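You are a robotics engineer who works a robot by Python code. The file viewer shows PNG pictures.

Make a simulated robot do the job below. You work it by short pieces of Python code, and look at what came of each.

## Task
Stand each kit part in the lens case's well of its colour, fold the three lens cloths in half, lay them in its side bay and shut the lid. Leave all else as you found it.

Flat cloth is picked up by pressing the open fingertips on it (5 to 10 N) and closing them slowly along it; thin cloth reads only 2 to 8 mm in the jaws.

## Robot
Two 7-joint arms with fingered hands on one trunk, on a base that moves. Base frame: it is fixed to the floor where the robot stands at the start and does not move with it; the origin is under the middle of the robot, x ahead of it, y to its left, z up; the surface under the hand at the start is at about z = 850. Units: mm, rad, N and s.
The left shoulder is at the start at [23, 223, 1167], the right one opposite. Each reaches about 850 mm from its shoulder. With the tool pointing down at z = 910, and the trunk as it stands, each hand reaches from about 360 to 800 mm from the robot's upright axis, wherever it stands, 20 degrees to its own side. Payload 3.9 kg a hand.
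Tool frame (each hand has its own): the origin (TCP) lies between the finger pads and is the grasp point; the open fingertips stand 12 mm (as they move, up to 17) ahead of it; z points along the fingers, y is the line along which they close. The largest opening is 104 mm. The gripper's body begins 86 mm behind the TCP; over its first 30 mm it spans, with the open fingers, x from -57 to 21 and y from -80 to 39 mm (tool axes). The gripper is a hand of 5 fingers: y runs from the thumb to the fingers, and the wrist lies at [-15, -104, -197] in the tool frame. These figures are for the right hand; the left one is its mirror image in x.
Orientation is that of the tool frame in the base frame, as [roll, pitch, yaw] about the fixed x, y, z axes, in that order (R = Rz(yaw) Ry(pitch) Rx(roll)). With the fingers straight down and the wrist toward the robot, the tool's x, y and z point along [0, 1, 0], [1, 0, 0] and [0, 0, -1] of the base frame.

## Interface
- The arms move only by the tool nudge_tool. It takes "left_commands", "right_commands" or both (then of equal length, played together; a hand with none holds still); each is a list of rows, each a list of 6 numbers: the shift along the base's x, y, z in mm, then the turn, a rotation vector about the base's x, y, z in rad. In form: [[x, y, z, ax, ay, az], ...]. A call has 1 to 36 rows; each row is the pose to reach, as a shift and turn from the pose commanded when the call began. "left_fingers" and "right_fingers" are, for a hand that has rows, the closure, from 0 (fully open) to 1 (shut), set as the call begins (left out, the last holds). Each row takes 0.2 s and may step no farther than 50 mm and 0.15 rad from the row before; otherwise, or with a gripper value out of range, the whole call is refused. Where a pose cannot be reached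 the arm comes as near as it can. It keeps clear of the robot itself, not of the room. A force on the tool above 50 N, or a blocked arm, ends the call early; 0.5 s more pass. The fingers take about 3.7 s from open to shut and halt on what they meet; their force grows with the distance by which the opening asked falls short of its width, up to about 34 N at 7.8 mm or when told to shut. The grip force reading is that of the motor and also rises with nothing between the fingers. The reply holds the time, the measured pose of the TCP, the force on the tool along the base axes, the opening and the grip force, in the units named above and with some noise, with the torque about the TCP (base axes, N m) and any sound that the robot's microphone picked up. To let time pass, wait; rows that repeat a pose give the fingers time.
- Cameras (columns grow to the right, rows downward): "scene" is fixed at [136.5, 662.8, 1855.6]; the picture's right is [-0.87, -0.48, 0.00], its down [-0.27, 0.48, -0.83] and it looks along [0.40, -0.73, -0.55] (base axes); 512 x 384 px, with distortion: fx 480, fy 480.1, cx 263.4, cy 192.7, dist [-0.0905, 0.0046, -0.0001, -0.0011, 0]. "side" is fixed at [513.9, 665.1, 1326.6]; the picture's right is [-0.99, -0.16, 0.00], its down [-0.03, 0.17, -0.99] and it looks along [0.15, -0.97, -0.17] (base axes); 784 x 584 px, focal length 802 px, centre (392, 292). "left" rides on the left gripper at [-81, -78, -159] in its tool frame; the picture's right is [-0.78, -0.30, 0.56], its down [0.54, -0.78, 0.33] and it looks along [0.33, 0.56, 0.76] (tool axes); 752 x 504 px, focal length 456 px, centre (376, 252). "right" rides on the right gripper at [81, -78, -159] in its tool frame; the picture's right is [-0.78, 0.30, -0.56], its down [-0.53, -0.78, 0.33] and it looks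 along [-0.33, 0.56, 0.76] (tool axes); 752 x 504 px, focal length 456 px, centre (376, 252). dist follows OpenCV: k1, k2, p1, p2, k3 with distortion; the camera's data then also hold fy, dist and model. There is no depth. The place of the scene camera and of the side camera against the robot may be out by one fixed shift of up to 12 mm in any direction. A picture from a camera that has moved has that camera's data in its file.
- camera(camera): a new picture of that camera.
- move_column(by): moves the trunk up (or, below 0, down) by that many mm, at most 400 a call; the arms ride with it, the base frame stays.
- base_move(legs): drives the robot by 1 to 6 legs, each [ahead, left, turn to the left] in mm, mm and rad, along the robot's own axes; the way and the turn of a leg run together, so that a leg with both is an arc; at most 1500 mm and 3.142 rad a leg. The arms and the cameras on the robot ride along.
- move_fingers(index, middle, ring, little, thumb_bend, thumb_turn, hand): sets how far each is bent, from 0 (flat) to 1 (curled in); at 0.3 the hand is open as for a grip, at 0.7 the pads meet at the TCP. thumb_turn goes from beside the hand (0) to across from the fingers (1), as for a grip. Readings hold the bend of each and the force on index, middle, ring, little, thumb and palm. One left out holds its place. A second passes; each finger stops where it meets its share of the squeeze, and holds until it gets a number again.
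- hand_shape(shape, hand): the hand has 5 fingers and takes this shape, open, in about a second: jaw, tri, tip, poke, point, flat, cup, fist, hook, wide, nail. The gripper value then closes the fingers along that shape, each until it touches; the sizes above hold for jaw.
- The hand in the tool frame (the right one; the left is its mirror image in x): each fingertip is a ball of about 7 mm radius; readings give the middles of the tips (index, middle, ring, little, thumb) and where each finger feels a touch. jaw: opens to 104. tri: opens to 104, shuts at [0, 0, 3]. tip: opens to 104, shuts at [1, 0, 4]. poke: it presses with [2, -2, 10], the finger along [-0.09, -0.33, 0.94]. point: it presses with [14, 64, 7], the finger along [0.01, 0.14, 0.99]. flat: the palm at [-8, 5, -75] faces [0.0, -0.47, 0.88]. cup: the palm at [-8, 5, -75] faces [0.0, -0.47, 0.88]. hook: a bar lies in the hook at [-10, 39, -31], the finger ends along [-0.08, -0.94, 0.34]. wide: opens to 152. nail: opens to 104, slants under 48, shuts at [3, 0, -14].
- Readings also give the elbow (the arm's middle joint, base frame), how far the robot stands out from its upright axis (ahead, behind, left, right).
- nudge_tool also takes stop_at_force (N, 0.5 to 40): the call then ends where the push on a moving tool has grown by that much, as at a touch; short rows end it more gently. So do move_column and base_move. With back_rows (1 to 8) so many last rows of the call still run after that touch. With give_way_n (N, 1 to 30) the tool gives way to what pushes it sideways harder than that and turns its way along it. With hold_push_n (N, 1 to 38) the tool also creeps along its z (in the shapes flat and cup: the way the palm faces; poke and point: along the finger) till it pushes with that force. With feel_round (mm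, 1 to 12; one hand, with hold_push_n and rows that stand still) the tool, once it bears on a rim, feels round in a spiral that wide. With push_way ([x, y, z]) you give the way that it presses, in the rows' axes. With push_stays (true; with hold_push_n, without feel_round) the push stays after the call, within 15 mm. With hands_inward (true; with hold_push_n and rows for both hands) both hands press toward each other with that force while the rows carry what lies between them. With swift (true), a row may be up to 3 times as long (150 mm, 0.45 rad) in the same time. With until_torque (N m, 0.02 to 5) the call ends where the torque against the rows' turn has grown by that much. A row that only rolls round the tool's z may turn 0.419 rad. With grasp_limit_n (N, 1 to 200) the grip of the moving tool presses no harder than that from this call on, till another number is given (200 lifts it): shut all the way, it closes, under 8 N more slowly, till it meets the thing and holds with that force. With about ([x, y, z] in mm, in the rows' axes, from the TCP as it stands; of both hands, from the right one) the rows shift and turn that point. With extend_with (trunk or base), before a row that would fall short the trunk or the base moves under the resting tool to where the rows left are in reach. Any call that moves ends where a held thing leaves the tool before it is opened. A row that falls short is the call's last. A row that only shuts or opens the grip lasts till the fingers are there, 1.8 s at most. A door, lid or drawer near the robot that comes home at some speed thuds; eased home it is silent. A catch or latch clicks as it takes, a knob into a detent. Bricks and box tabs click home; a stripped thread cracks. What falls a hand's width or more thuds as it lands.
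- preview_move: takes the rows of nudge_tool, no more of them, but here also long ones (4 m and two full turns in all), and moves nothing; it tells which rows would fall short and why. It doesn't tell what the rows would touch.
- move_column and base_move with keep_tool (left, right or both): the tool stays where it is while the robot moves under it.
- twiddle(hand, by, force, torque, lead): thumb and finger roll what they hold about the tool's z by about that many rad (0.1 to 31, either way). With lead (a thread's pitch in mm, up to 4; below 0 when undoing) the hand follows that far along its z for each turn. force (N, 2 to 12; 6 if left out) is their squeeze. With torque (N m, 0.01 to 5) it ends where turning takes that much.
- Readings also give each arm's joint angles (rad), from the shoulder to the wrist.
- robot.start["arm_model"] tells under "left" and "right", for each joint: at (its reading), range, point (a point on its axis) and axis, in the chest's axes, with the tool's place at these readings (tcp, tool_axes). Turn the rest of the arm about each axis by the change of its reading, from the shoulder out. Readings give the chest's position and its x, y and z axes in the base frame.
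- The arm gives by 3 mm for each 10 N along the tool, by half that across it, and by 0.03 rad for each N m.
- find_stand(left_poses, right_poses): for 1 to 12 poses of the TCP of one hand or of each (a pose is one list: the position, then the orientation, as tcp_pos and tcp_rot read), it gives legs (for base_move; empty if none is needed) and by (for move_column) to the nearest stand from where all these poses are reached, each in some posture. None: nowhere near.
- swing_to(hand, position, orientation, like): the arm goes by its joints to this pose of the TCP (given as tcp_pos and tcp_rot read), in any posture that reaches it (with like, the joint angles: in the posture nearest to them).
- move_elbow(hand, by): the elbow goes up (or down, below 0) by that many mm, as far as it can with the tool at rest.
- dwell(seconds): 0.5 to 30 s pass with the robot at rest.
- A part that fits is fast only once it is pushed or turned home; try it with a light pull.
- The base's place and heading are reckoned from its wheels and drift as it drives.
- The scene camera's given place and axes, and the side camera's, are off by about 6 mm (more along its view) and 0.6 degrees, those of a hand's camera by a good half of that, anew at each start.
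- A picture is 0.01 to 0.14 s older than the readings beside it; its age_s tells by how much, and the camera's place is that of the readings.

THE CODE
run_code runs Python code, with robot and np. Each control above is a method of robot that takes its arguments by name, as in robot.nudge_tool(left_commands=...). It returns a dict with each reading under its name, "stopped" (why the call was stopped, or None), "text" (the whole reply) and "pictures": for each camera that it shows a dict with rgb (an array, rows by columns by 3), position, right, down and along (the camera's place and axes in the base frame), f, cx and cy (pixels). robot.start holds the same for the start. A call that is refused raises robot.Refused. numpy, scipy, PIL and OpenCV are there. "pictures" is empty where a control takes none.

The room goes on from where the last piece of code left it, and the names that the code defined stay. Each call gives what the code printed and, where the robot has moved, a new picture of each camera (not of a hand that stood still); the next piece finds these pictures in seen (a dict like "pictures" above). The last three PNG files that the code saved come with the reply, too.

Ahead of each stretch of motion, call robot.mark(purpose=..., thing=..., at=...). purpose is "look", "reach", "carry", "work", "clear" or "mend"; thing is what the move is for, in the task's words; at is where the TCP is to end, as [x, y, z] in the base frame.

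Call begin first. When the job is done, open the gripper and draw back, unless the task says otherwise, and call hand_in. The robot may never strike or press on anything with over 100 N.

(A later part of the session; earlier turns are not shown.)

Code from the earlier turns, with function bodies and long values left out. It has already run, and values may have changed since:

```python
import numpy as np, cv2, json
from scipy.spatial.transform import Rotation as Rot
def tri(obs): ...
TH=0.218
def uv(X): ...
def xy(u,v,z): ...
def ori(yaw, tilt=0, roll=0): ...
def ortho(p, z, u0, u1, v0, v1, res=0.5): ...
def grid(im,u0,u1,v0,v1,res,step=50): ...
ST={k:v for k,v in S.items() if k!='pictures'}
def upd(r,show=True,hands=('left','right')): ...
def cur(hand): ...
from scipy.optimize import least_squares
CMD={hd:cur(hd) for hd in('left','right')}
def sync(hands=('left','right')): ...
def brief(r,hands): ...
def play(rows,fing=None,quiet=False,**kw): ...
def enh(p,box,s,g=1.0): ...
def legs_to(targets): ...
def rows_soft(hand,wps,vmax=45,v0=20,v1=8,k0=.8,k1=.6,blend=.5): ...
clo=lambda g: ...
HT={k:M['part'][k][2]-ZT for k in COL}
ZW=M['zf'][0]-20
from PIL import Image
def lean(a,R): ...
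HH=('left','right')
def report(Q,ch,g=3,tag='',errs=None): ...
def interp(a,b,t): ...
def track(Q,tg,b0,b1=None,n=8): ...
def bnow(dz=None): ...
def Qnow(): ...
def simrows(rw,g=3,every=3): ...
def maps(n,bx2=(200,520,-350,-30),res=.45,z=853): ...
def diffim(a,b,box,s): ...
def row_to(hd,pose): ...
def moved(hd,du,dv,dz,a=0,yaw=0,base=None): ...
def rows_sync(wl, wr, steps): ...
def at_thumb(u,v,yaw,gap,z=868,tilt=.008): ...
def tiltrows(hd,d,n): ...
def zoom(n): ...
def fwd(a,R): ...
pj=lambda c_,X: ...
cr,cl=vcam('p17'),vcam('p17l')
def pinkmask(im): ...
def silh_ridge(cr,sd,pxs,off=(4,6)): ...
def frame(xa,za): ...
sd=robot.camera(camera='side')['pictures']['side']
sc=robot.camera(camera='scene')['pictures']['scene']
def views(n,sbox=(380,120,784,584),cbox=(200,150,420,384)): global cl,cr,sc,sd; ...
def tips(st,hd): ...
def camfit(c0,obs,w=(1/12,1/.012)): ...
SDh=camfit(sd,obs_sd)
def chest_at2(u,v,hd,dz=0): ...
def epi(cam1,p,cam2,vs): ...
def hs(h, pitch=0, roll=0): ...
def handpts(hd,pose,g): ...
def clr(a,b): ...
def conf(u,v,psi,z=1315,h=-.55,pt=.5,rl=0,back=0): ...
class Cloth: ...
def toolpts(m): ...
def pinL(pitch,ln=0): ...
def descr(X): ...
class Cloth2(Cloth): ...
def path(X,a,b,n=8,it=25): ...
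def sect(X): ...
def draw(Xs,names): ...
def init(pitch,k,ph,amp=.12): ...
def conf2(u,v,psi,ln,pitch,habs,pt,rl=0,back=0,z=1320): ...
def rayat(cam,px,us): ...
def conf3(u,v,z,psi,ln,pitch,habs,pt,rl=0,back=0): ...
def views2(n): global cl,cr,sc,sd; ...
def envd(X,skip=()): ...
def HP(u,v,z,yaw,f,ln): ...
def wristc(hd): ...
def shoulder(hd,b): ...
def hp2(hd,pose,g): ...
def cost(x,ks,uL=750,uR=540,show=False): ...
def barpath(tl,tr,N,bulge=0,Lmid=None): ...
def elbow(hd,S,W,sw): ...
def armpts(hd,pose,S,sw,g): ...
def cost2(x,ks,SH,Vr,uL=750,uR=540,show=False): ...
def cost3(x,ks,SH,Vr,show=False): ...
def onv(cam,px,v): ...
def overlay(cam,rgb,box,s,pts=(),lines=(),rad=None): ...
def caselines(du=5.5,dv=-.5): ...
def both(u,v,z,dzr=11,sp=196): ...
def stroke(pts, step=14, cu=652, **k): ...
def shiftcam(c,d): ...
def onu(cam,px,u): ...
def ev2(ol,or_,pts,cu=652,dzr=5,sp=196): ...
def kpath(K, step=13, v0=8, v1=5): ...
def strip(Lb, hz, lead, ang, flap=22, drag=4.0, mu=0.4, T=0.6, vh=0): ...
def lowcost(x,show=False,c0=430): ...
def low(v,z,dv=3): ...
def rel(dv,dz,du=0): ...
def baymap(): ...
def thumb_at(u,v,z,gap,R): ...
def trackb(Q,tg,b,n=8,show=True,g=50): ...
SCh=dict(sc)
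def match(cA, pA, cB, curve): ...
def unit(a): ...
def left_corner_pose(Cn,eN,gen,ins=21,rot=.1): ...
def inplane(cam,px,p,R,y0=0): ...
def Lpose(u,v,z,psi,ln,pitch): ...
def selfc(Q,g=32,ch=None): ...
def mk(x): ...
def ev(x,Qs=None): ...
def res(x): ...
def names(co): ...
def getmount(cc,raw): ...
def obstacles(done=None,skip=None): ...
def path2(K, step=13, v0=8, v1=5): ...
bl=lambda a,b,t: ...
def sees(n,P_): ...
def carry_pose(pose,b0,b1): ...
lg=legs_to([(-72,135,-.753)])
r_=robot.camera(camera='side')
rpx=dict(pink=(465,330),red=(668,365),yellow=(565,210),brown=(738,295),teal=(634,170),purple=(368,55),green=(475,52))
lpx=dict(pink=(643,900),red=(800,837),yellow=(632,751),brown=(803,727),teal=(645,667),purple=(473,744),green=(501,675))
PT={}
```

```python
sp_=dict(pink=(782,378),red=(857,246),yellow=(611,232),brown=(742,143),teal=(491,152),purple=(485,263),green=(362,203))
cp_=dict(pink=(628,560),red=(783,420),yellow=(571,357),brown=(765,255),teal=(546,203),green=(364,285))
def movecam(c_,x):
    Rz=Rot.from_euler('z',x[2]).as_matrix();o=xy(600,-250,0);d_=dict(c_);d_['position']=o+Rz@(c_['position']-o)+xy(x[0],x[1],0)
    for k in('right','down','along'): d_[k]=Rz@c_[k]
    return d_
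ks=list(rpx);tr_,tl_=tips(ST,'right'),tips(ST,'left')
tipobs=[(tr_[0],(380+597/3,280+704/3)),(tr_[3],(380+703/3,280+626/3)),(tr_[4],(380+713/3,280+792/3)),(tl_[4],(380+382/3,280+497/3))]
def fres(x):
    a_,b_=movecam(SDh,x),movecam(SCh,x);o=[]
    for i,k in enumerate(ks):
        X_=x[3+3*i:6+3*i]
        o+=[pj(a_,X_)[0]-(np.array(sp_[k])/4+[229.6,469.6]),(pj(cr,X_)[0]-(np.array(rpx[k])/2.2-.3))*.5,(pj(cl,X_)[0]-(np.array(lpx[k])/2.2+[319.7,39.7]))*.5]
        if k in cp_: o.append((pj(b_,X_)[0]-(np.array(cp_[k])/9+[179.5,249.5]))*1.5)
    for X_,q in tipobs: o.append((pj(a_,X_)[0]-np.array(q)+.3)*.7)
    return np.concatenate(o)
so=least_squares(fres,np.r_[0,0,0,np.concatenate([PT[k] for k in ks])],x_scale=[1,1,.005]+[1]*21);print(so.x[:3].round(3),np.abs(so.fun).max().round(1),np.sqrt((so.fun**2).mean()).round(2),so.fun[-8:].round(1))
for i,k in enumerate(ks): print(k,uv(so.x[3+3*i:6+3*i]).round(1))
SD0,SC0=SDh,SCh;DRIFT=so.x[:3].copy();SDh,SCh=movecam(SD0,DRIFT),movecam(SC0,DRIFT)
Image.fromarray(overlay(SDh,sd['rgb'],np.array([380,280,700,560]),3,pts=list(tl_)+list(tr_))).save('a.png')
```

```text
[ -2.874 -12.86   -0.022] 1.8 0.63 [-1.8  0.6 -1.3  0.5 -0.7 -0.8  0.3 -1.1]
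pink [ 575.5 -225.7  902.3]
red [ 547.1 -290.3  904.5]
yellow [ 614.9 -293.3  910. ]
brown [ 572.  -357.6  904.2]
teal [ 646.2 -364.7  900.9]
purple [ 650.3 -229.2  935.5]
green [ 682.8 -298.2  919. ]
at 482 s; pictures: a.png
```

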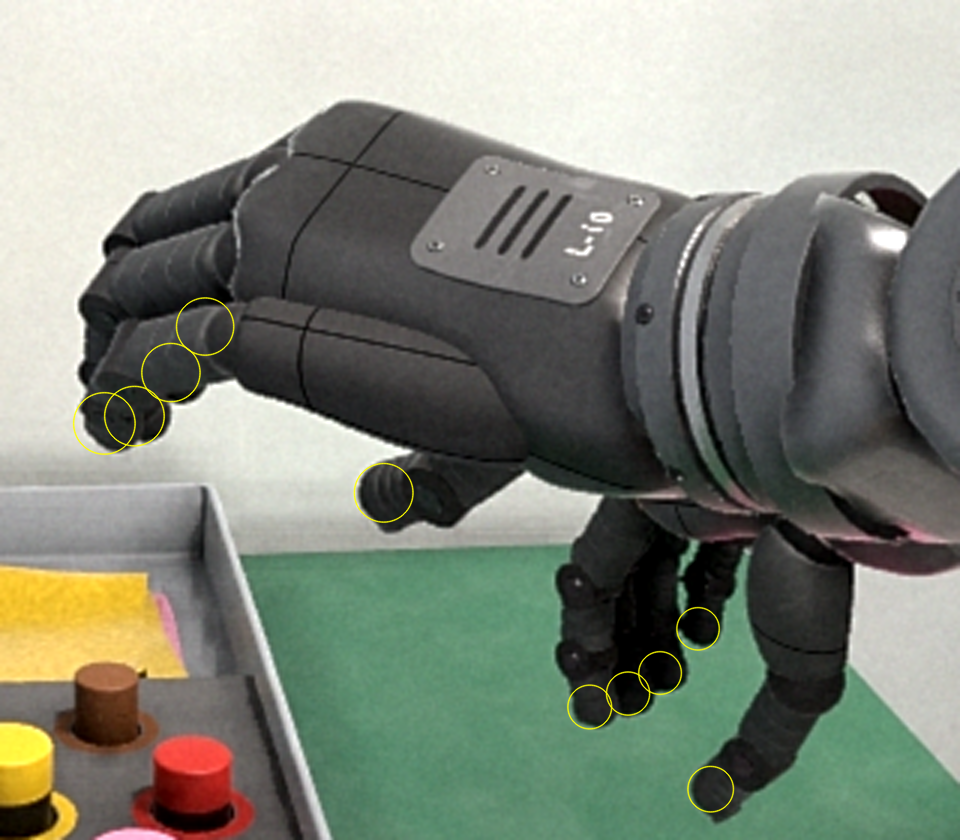

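```python
Hw=(xy(390,-25,945),ori(TH-.05,.028))
rw={'right':rows_soft('right',[Hw],vmax=36,v0=18,v1=10)};print(len(rw['right']));simrows(rw,66,2)
```

```text
11
row1 self 76 (18,36)
      l [ 0.52  1.02 -0.25  1.99  0.64 -0.78  1.02] sw1.00 el [ 362.  419. 1071.] hand 238lidleft#4 arm 217table#4 err 0
      r [ 1.35 -0.11 -1.55  1.3   0.42 -1.56  1.63] sw1.40 el [  60. -211. 1142.] hand 89near#0 arm 216cab#4 err 0
row3 self 81 (36,36)
      l [ 0.52  1.02 -0.25  1.99  0.64 -0.78  1.02] sw1.00 el [ 362.  419. 1071.] hand 238lidleft#4 arm 217table#4 err 0
      r [ 1.35 -0.08 -1.56  1.39  0.48 -1.47  1.51] sw1.40 el [  52. -222. 1142.] hand 88near#0 arm 204cab#4 err 0
row5 self 84 (36,36)
      l [ 0.52  1.02 -0.25  1.99  0.64 -0.78  1.02] sw1.00 el [ 362.  419. 1071.] hand 238lidleft#4 arm 217table#4 err 0
      r [ 1.35 -0.05 -1.56  1.46  0.55 -1.37  1.38] sw1.41 el [  47. -229. 1143.] hand 98near#4 arm 197cab#4 err 0
row7 self 91 (36,36)
      l [ 0.52  1.02 -0.25  1.99  0.64 -0.78  1.02] sw1.00 el [ 362.  419. 1071.] hand 238lidleft#4 arm 217table#4 err 0
      r [ 1.36 -0.04 -1.56  1.49  0.64 -1.27  1.22] sw1.41 el [  45. -232. 1143.] hand 110near#8 arm 194cab#4 err 0
row9 self 100 (36,36)
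      l [ 0.52  1.02 -0.25  1.99  0.64 -0.78  1.02] sw1.00 el [ 362.  419. 1071.] hand 238lidleft#4 arm 217table#4 err 0
      r [ 1.36 -0.04 -1.56  1.49  0.75 -1.17  1.04] sw1.41 el [  46. -232. 1144.] hand 128near#12 arm 194cab#4 err 0
row11 self 105 (36,36)
      l [ 0.52  1.02 -0.25  1.99  0.64 -0.78  1.02] sw1.00 el [ 362.  419. 1071.] hand 238lidleft#4 arm 217table#4 err 0
      r [ 1.36 -0.05 -1.56  1.47  0.82 -1.13  0.94] sw1.41 el [  47. -230. 1144.] hand 137near#12 arm 196cab#4 err 0
every row is in reach
right fingertips at the last pose, as now bent (base frame): [[407.0, 70.0, 942.0], [410.0, 53.0, 943.0], [413.0, 36.0, 946.0], [417.0, 23.0, 958.0], [363.0, 56.0, 941.0]]
at 482 s; pictures: scene, side
```

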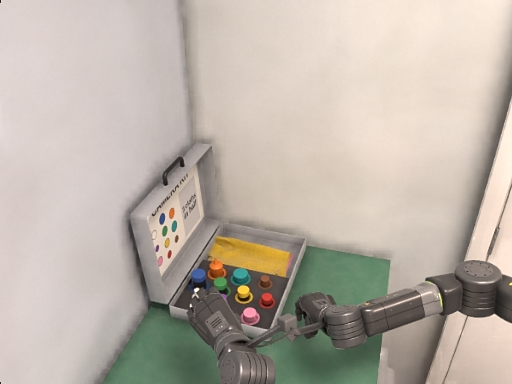

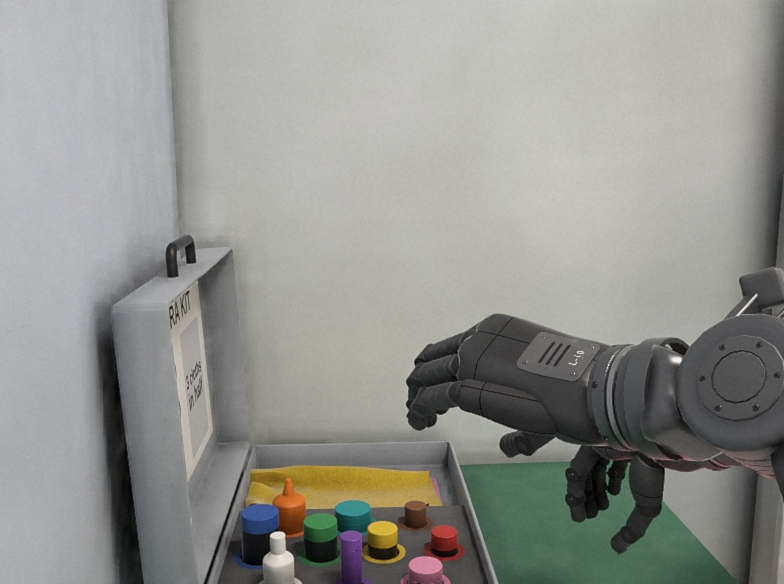

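```python
Hw=(xy(355,-42,945),ori(TH-.05,.028))
rw={'right':rows_soft('right',[Hw],vmax=36,v0=18,v1=10)}
robot.mark(purpose='reach',thing='white lens cloth',at=Hw[0].tolist())
play(rw,{'right':clo(66)})
views2('v1')
Image.fromarray(grid(ortho(cr,853,230,520,-110,180,.3),230,520,-110,180,.3)).save('a.png')
Image.fromarray(enh(cr,np.array([0,0,752,504]),1.7)).save('b.png')
```

```text
[485.1] right uv[354.9 -41.2 945.4] err[-0.3  0.7  0.4] 0.007 F[0.4, 0.6, -0.2] gap 65.1 gf 0.1 ff[0.0, 0.0, 0.0, 0.0, 0.1, 0.0] elbow[  20. -260. 1144.] q[1.361, 0.065, -1.569, 1.644, 0.792, -1.157, 0.997]
    right joints allow a turn about the tool's z of: [1.396, -1.92] | stops so far: 4
at 485 s; pictures: scene, right, side, a.png, b.png
```

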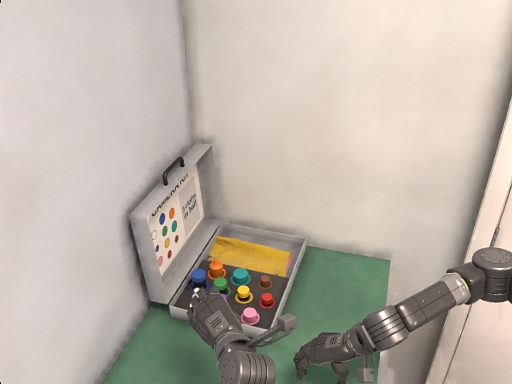

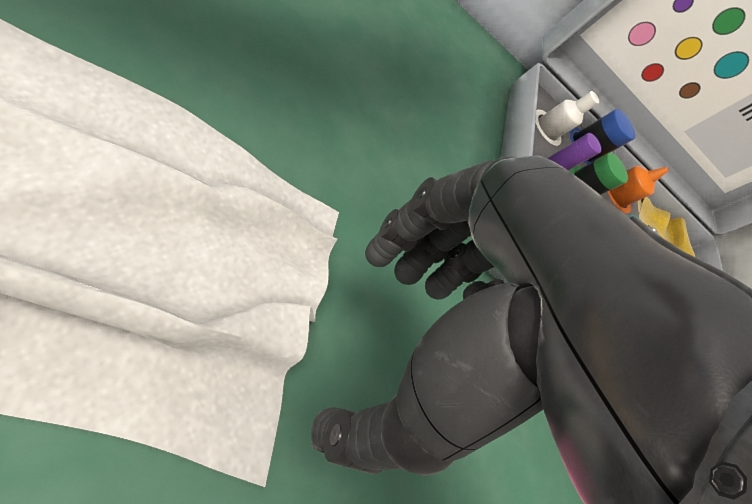

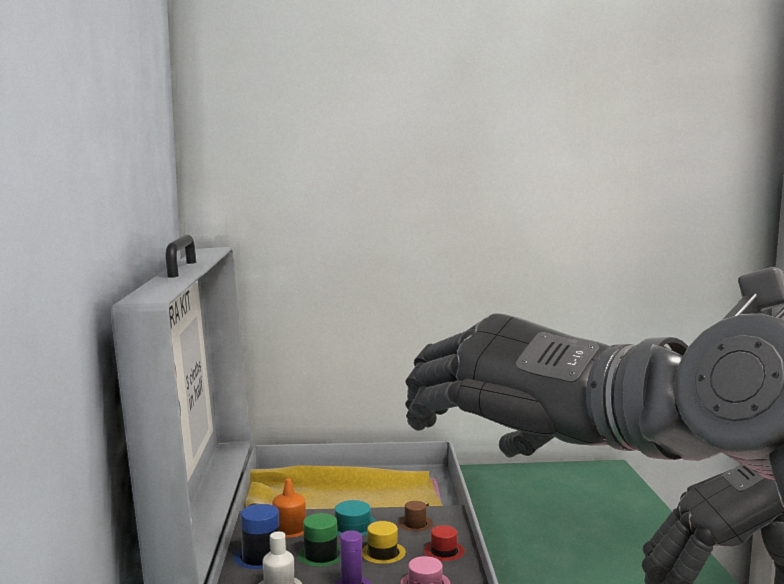

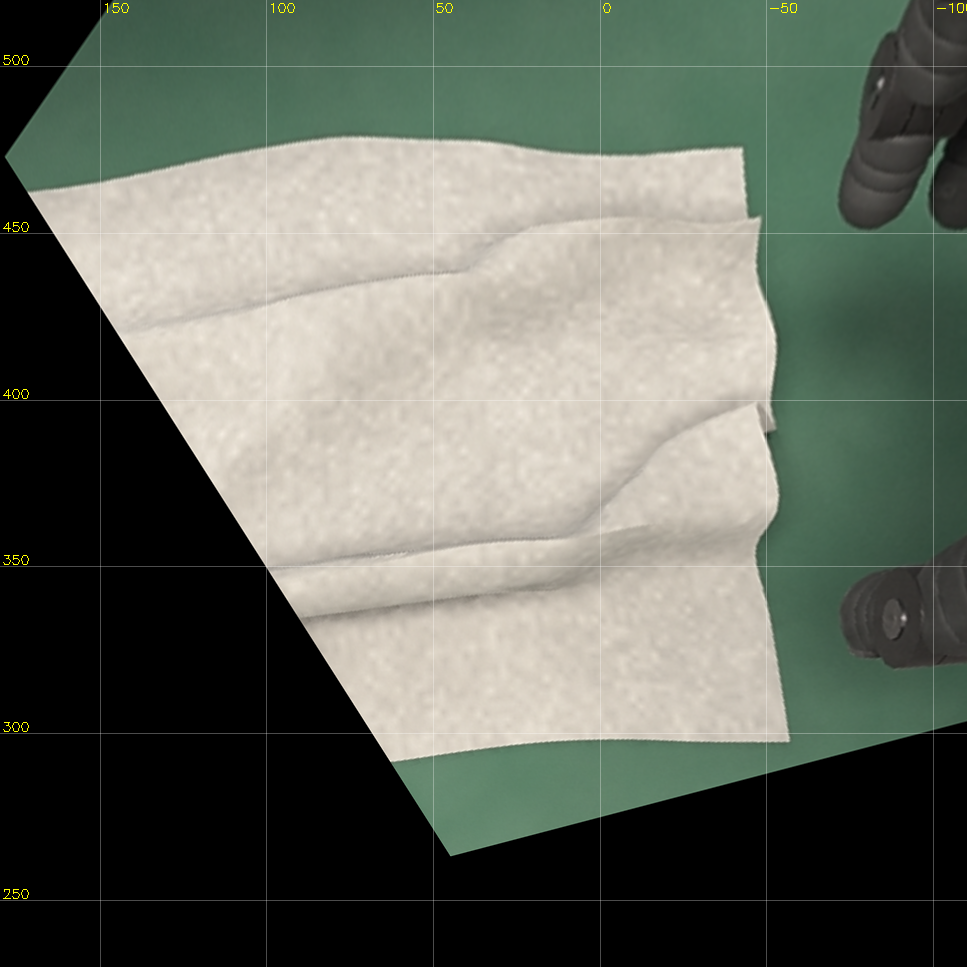

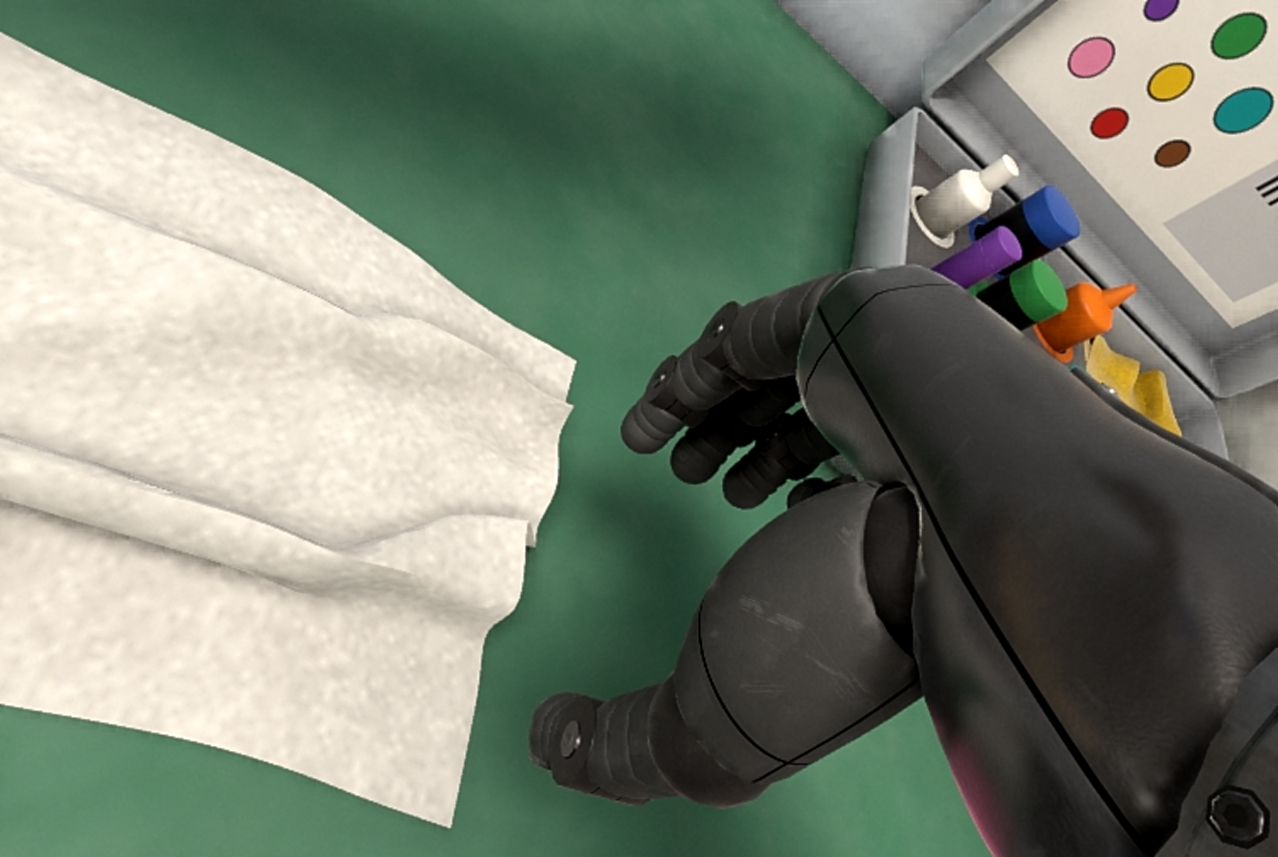

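```python
Gw=(xy(344,32,871),ori(TH+.07,.028))
rw={'right':rows_soft('right',[(Gw[0]+xy(1,-4,32),Gw[1]),Gw],vmax=28,v0=15,v1=5)};print(len(rw['right']))
Q_,E_=track(Qnow(),{'right':Gw},bnow());report(Q_,None,46,'',E_)
robot.mark(purpose='reach',thing='white lens cloth',at=Gw[0].tolist())
play(rw,{'right':clo(46)})
views2('v2');print(uv(tips(ST,'right')).round(1))
Image.fromarray(enh(cr,np.array([100,150,500,504]),2.6)).save('b.png')
```

```text
6
 self 165 (39,36)
      l [ 0.52  1.02 -0.25  1.99  0.64 -0.78  1.02] sw1.00 el [ 362.  420. 1072.] hand 246lidleft#8 arm 217table#4 err 0
      r [ 1.22 -0.07 -1.69  1.57  0.64 -1.07  1.03] sw1.39 el [  42. -214. 1099.] hand 199near#14 arm 172table#0 err 0
[486.8] right uv[343.6  32.8 871.5] err[-0.5  0.7  0.5] 0.003 F[0.4, 0.7, 0.0] gap 46.2 gf 0.0 ff[0.1, 0.0, 0.0, 0.0, 0.1, 0.0] elbow[  29. -214. 1079.] q[1.152, -0.052, -1.613, 1.585, 0.607, -1.124, 0.949]
    right joints allow a turn about the tool's z of: [0.873, -1.745] | stops so far: 4
[[372.5  40.3 868. ]
 [374.6  23.8 867.9]
 [375.5   7.3 872.4]
 [377.9  -7.5 884.3]
 [312.7  30.9 868.2]]
at 487 s; pictures: scene, right, side, b.png
```

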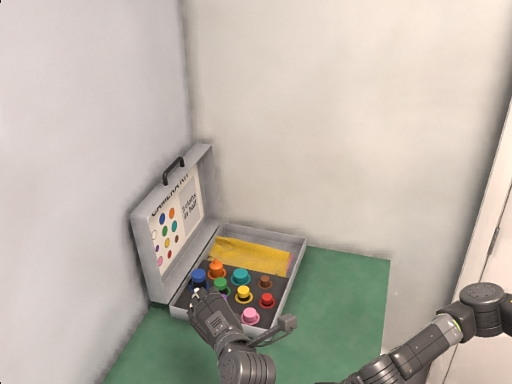

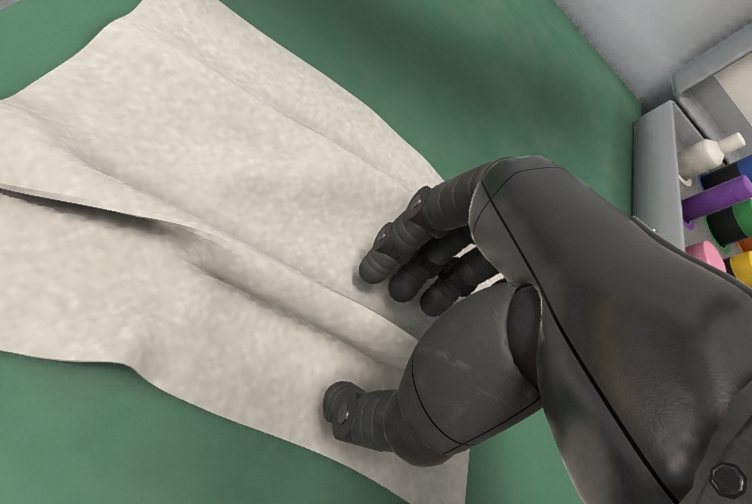

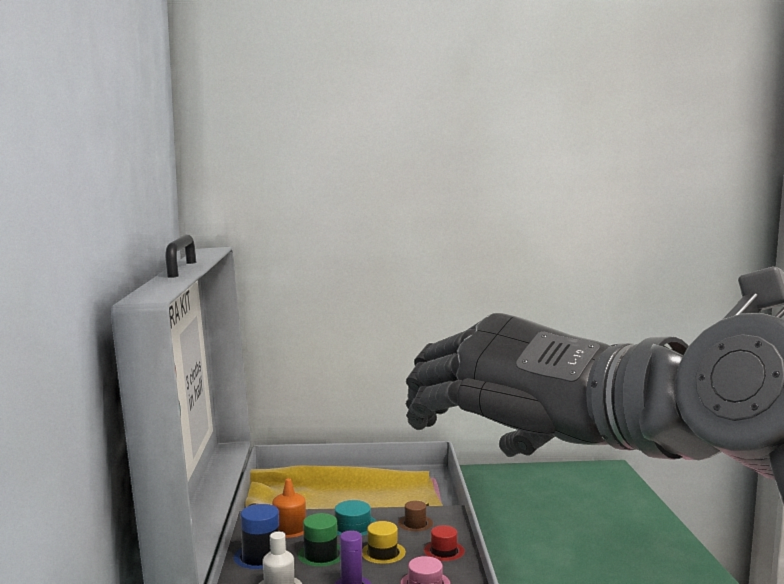

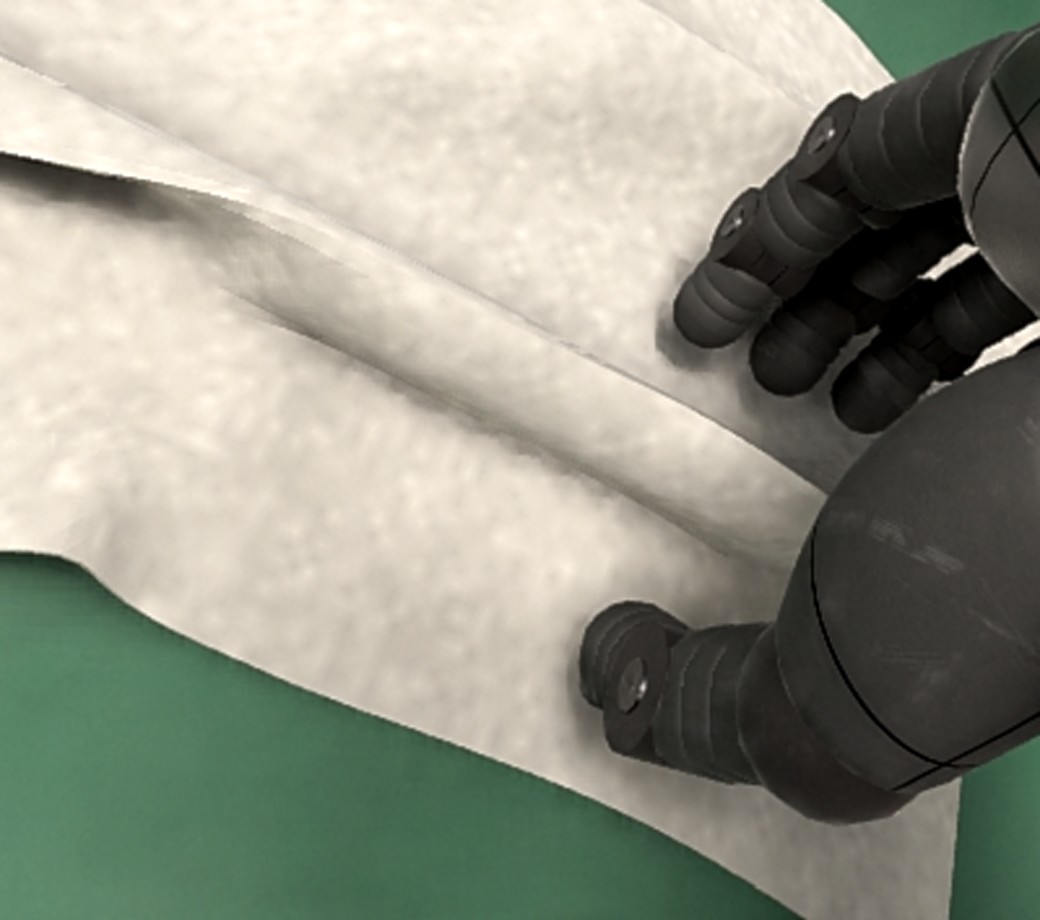

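```python
robot.mark(purpose='reach',thing='white lens cloth',at=xy(344,32,862).tolist())
play({'right':[np.r_[0,0,-z_,0,0,0] for z_ in(3,6,7,7,7)]},hold_push_n=5)
print(uv(tips(ST,'right')).round(1))
play({'right':[np.zeros(6)]*10},{'right':1.0},hold_push_n=3)
views2('v3');print(uv(tips(ST,'right')).round(1))
Image.fromarray(enh(cr,np.array([100,150,500,504]),2.6)).save('b.png')
```

```text
[488.3] right uv[343.8  32.3 863. ] err[-0.2  0.3 -1. ] 0.002 F[1.1, -0.4, 7.5] gap 45.3 gf 0.1 ff[0.0, 0.0, 0.0, 0.1, 0.7, 0.0] elbow[  28. -213. 1074.] q[1.136, -0.052, -1.621, 1.569, 0.592, -1.105, 0.944]
    left_mean force: [-1.0, 0.11, -0.39] | right_mean force: [0.57, -0.05, 7.74] | right_touch: [-, -, -, -, [3.3, -34.5, 12.1]] | right joints allow a turn about the tool's z of: [0.873, -1.745] | stops so far: 4
[[372.7  39.9 859.6]
 [374.8  23.4 859.5]
 [375.7   6.9 864. ]
 [378.1  -8.  875.8]
 [314.7  29.4 859.3]]
[492.9] right uv[343.8  33.2 862.1] err[-0.2  0.9 -0.9] 0.005 F[0.2, 0.7, 3.3] gap 0.0 gf 33.9 ff[0.0, 0.0, 0.1, 0.0, 0.0, 0.1] elbow[  28. -213. 1073.] q[1.133, -0.052, -1.621, 1.571, 0.583, -1.105, 0.949]
    left_mean force: [-0.81, -0.07, -0.58] | right_mean force: [0.12, 0.55, 2.7] | right joints allow a turn about the tool's z of: [0.873, -1.745] | stops so far: 4
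[[342.4  38.8 859.4]
 [342.8  21.7 859.5]
 [345.5   5.9 862.4]
 [348.5  -8.2 875.1]
 [334.4  31.  860.4]]
at 493 s; pictures: scene, right, side, b.png
```

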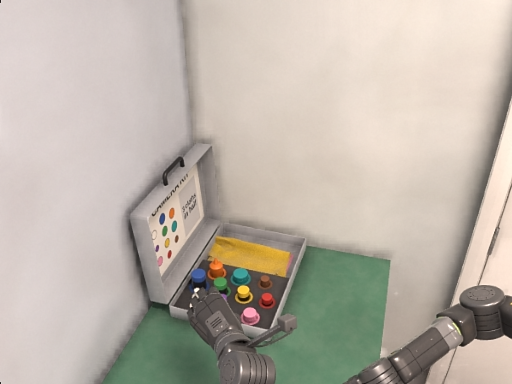

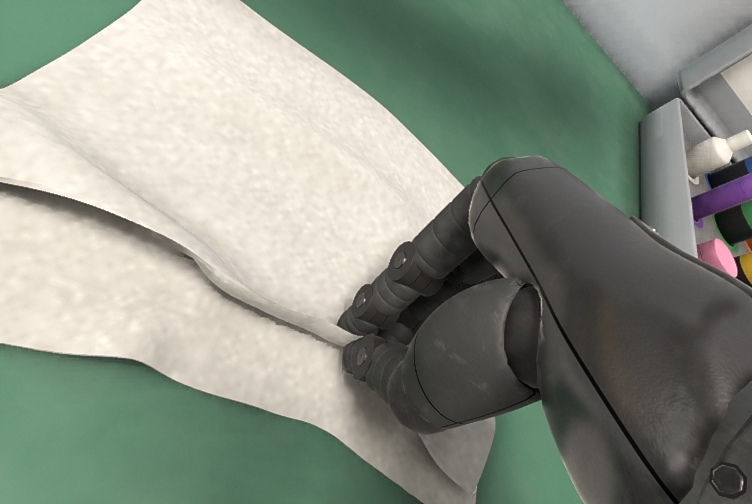

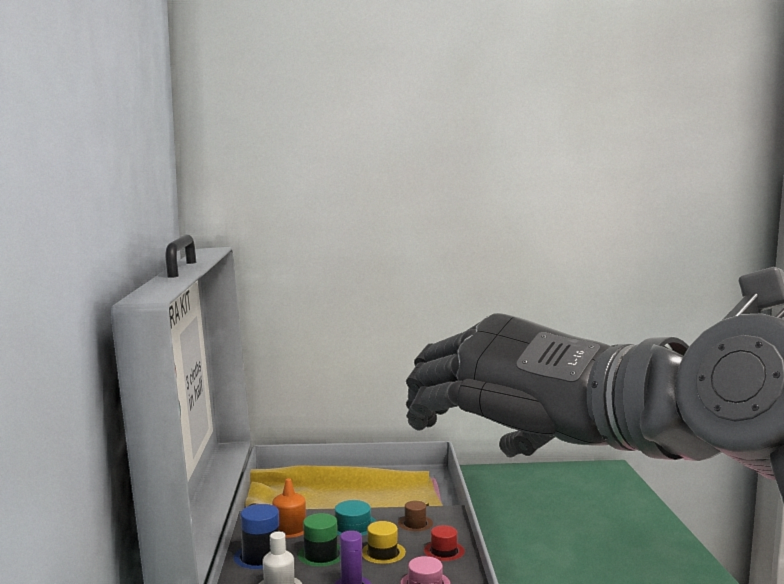

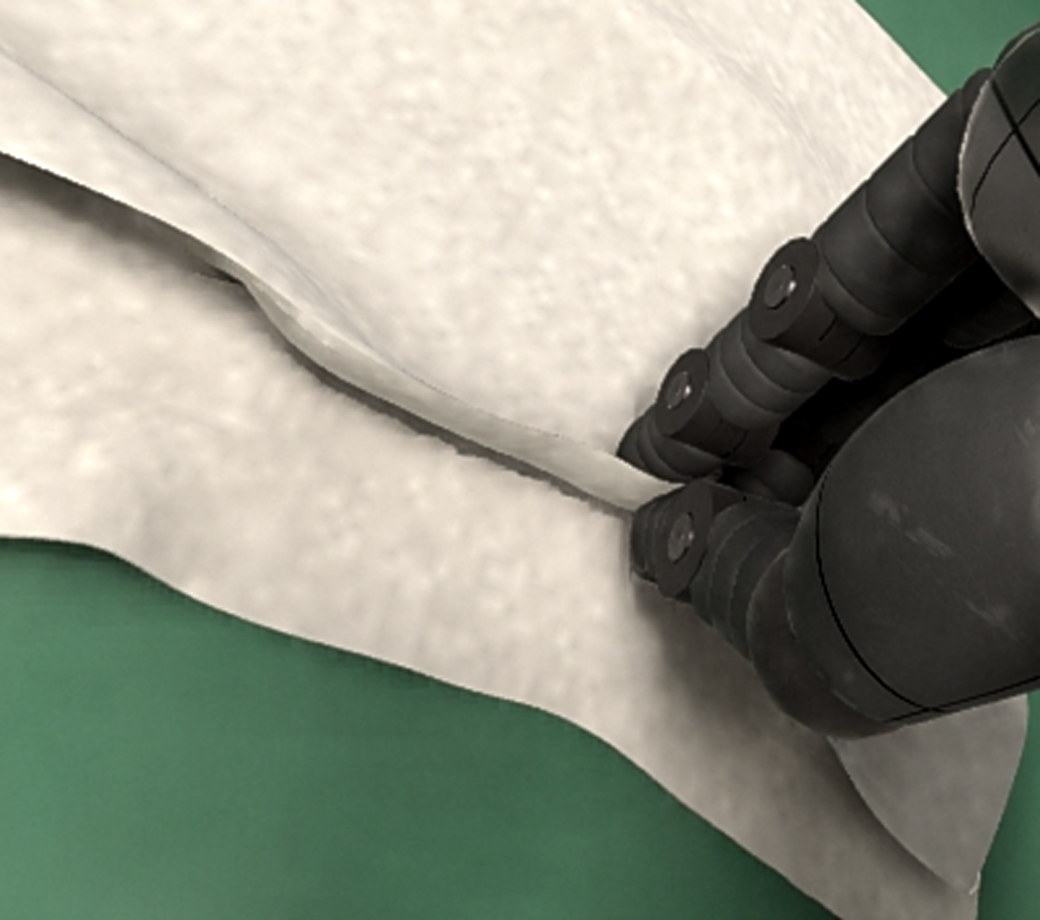

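```python
R0w=CMD['right'][1];RT=(xy(447,-285,1345),ori(TH-.55,.9));LT=(xy(480,-110,1125),lean(1.1,ori(TH-.1)))
wr=[(xy(*p_),interp((np.zeros(3),R0w),RT,t)[1]) for p_,t in [((346,20,915),0.0),((362,-85,1010),.15),((395,-205,1110),.4),((432,-272,1235),.75),((447,-285,1345),1)]]
wl=[interp(CMD['left'],LT,t) for t in (0,0,.1,.5,1)]
rw=rows_sync(wl,wr,[3,4,4,4,4]);simrows(rw,3,2)
```

```text
left max step 20.0 0.119
right max step 42.0 0.098
row1 self 168 (36,35)
      l [ 0.53  1.02 -0.25  1.98  0.64 -0.78  1.01] sw1.00 el [ 362.  418. 1070.] hand 261wall#14 arm 215table#4 err 0
      r [ 1.15 -0.05 -1.61  1.59  0.6  -1.11  0.94] sw1.27 el [  29. -214. 1078.] hand 202near#14 arm 168table#0 err 0
row3 self 143 (36,35)
      l [ 0.53  1.02 -0.25  1.98  0.64 -0.78  1.01] sw1.00 el [ 362.  418. 1070.] hand 261wall#14 arm 215table#4 err 0
      r [ 1.22 -0.02 -1.55  1.64  0.69 -1.17  0.92] sw1.29 el [  32. -226. 1101.] hand 202near#13 arm 199cab#4 err 0
row5 self 137 (36,36)
      l [ 0.53  1.02 -0.25  1.98  0.64 -0.78  1.01] sw1.00 el [ 362.  418. 1070.] hand 261wall#14 arm 215table#4 err 0
      r [ 1.29  0.06 -1.48  1.7   0.74 -1.19  0.88] sw1.31 el [  20. -253. 1125.] hand 188near#12 arm 172cab#4 err 0
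row7 self 126 (36,36)
      l [ 0.53  1.02 -0.25  1.98  0.64 -0.78  1.01] sw1.00 el [ 362.  418. 1070.] hand 261wall#14 arm 215table#4 err 0
      r [ 1.36  0.18 -1.41  1.73  0.77 -1.17  0.84] sw1.33 el [  -4. -283. 1148.] hand 179near#8 arm 142cab#4 err 0
row9 self 132 (36,36)
      l [ 0.53  1.   -0.25  1.99  0.63 -0.8   1.03] sw0.98 el [ 362.  414. 1067.] hand 262lidleft#8 arm 211table#4 err 0
      r [ 1.42  0.27 -1.35  1.7   0.78 -1.12  0.79] sw1.33 el [ -24. -303. 1168.] hand 191near#4 arm 122cab#4 err 0
row11 self 143 (36,36)
      l [ 0.53  0.97 -0.25  2.    0.61 -0.83  1.08] sw0.95 el [ 361.  407. 1060.] hand 260left#16 arm 200table#4 err 0
      r [ 1.47  0.31 -1.29  1.64  0.74 -1.07  0.78] sw1.32 el [ -36. -314. 1185.] hand 225near#0 arm 111cab#4 err 0
row13 self 140 (36,36)
      l [ 0.54  0.89 -0.24  2.02  0.56 -0.92  1.18] sw0.88 el [ 359.  388. 1044.] hand 252left#16 arm 176table#4 err 0
      r [ 1.51  0.31 -1.24  1.57  0.63 -1.04  0.83] sw1.30 el [ -35. -314. 1201.] hand 275near#16 arm 111cab#4 err 0
row15 self 128 (36,36)
      l [ 0.56  0.79 -0.24  2.05  0.5  -1.02  1.32] sw0.79 el [ 354.  359. 1024.] hand 239left#8 arm 142table#4 err 0
      r [ 1.56  0.28 -1.2   1.5   0.49 -1.04  0.92] sw1.28 el [ -25. -309. 1217.] hand 280rwall#12 arm 116cab#4 err 0
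row17 self 115 (36,36)
      l [ 0.57  0.64 -0.25  2.08  0.41 -1.14  1.49] sw0.67 el [ 343.  320. 1000.] hand 221left#8 arm 100table#4 err 0
      r [ 1.63  0.22 -1.17  1.43  0.36 -1.07  1.01] sw1.27 el [ -10. -297. 1240.] hand 274rwall#12 arm 128cab#4 err 0
row19 self 115 (36,36)
      l [ 0.57  0.55 -0.25  2.09  0.36 -1.21  1.6 ] sw0.59 el [332. 295. 986.] hand 211near#12 arm 76table#4 err 0
      r [ 1.68  0.18 -1.15  1.38  0.3  -1.09  1.05] sw1.27 el [  -1. -287. 1256.] hand 271rwall#12 arm 138cab#4 err 0
every row is in reach
left fingertips at the last pose, as now bent (base frame): [[521.0, -5.0, 1131.0], [521.0, 3.0, 1116.0], [520.0, 14.0, 1103.0], [520.0, 32.0, 1096.0], [464.0, -11.0, 1121.0]]
right fingertips at the last pose, as now bent (base frame): [[502.0, -177.0, 1341.0], [496.0, -193.0, 1340.0], [489.0, -209.0, 1344.0], [477.0, -219.0, 1353.0], [493.0, -182.0, 1335.0]]
at 493 s; pictures: scene, side
```

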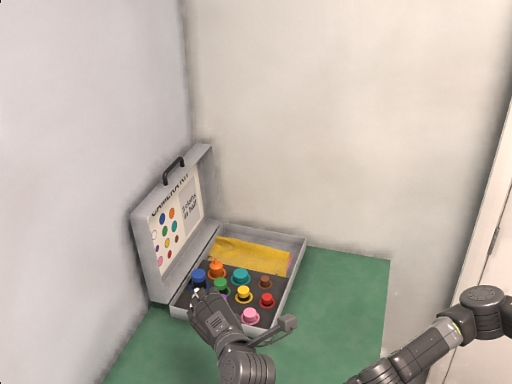

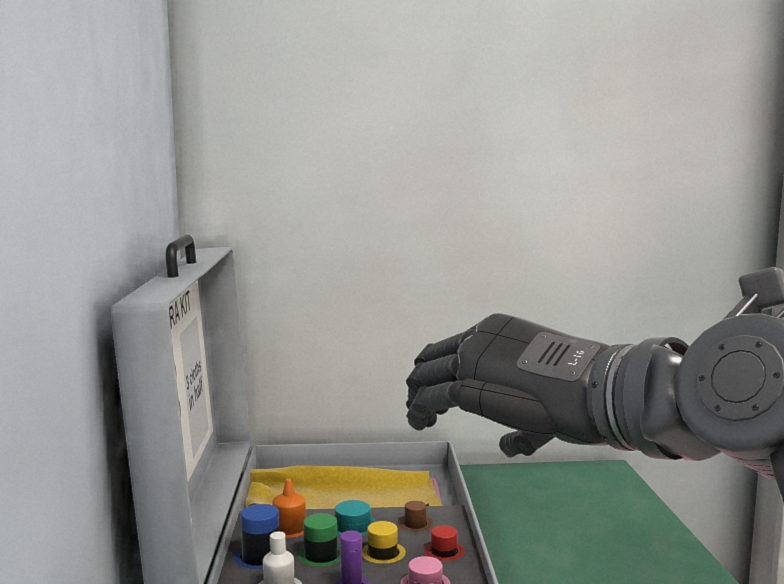

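```python
robot.mark(purpose='carry',thing='white lens cloth',at=RT[0].tolist())
play(rw)
views2('v4')
Image.fromarray(enh(sd,np.array([420,80,784,440]),2.8)).save('a.png')
Image.fromarray(enh(cl,np.array([300,0,752,504]),2)).save('b.png')
Image.fromarray(enh(sc,np.array([230,130,400,330]),5)).save('c.png')
```

```text
[497.2] left uv[ 479.3 -110.3 1125.7] err[-0.6 -0.4  0.7] 0.004 F[-1.1, 0.0, 0.1] gap 39.6 gf 0.0 ff[0.0, 0.0, 0.1, 0.1, 0.0, 0.1] elbow[330. 295. 987.] q[0.567, 0.553, -0.248, 2.1, 0.361, -1.21, 1.606]
[497.2] right uv[ 447.1 -285.2 1344.4] err[ 0.1 -0.2 -0.6] 0.005 F[-0.6, -1.0, 0.5] gap 0.0 gf 33.5 ff[0.0, 0.0, 0.0, 0.0, 0.0, 0.0] elbow[  -0. -289. 1253.] q[1.672, 0.168, -1.131, 1.377, 0.291, -1.098, 1.035]
    left joints allow a turn about the tool's z of: [6.283, -1.745] | right joints allow a turn about the tool's z of: [1.396, -1.745] | stops so far: 4
at 498 s; pictures: scene, right, left, side, a.png, b.png, c.png
```

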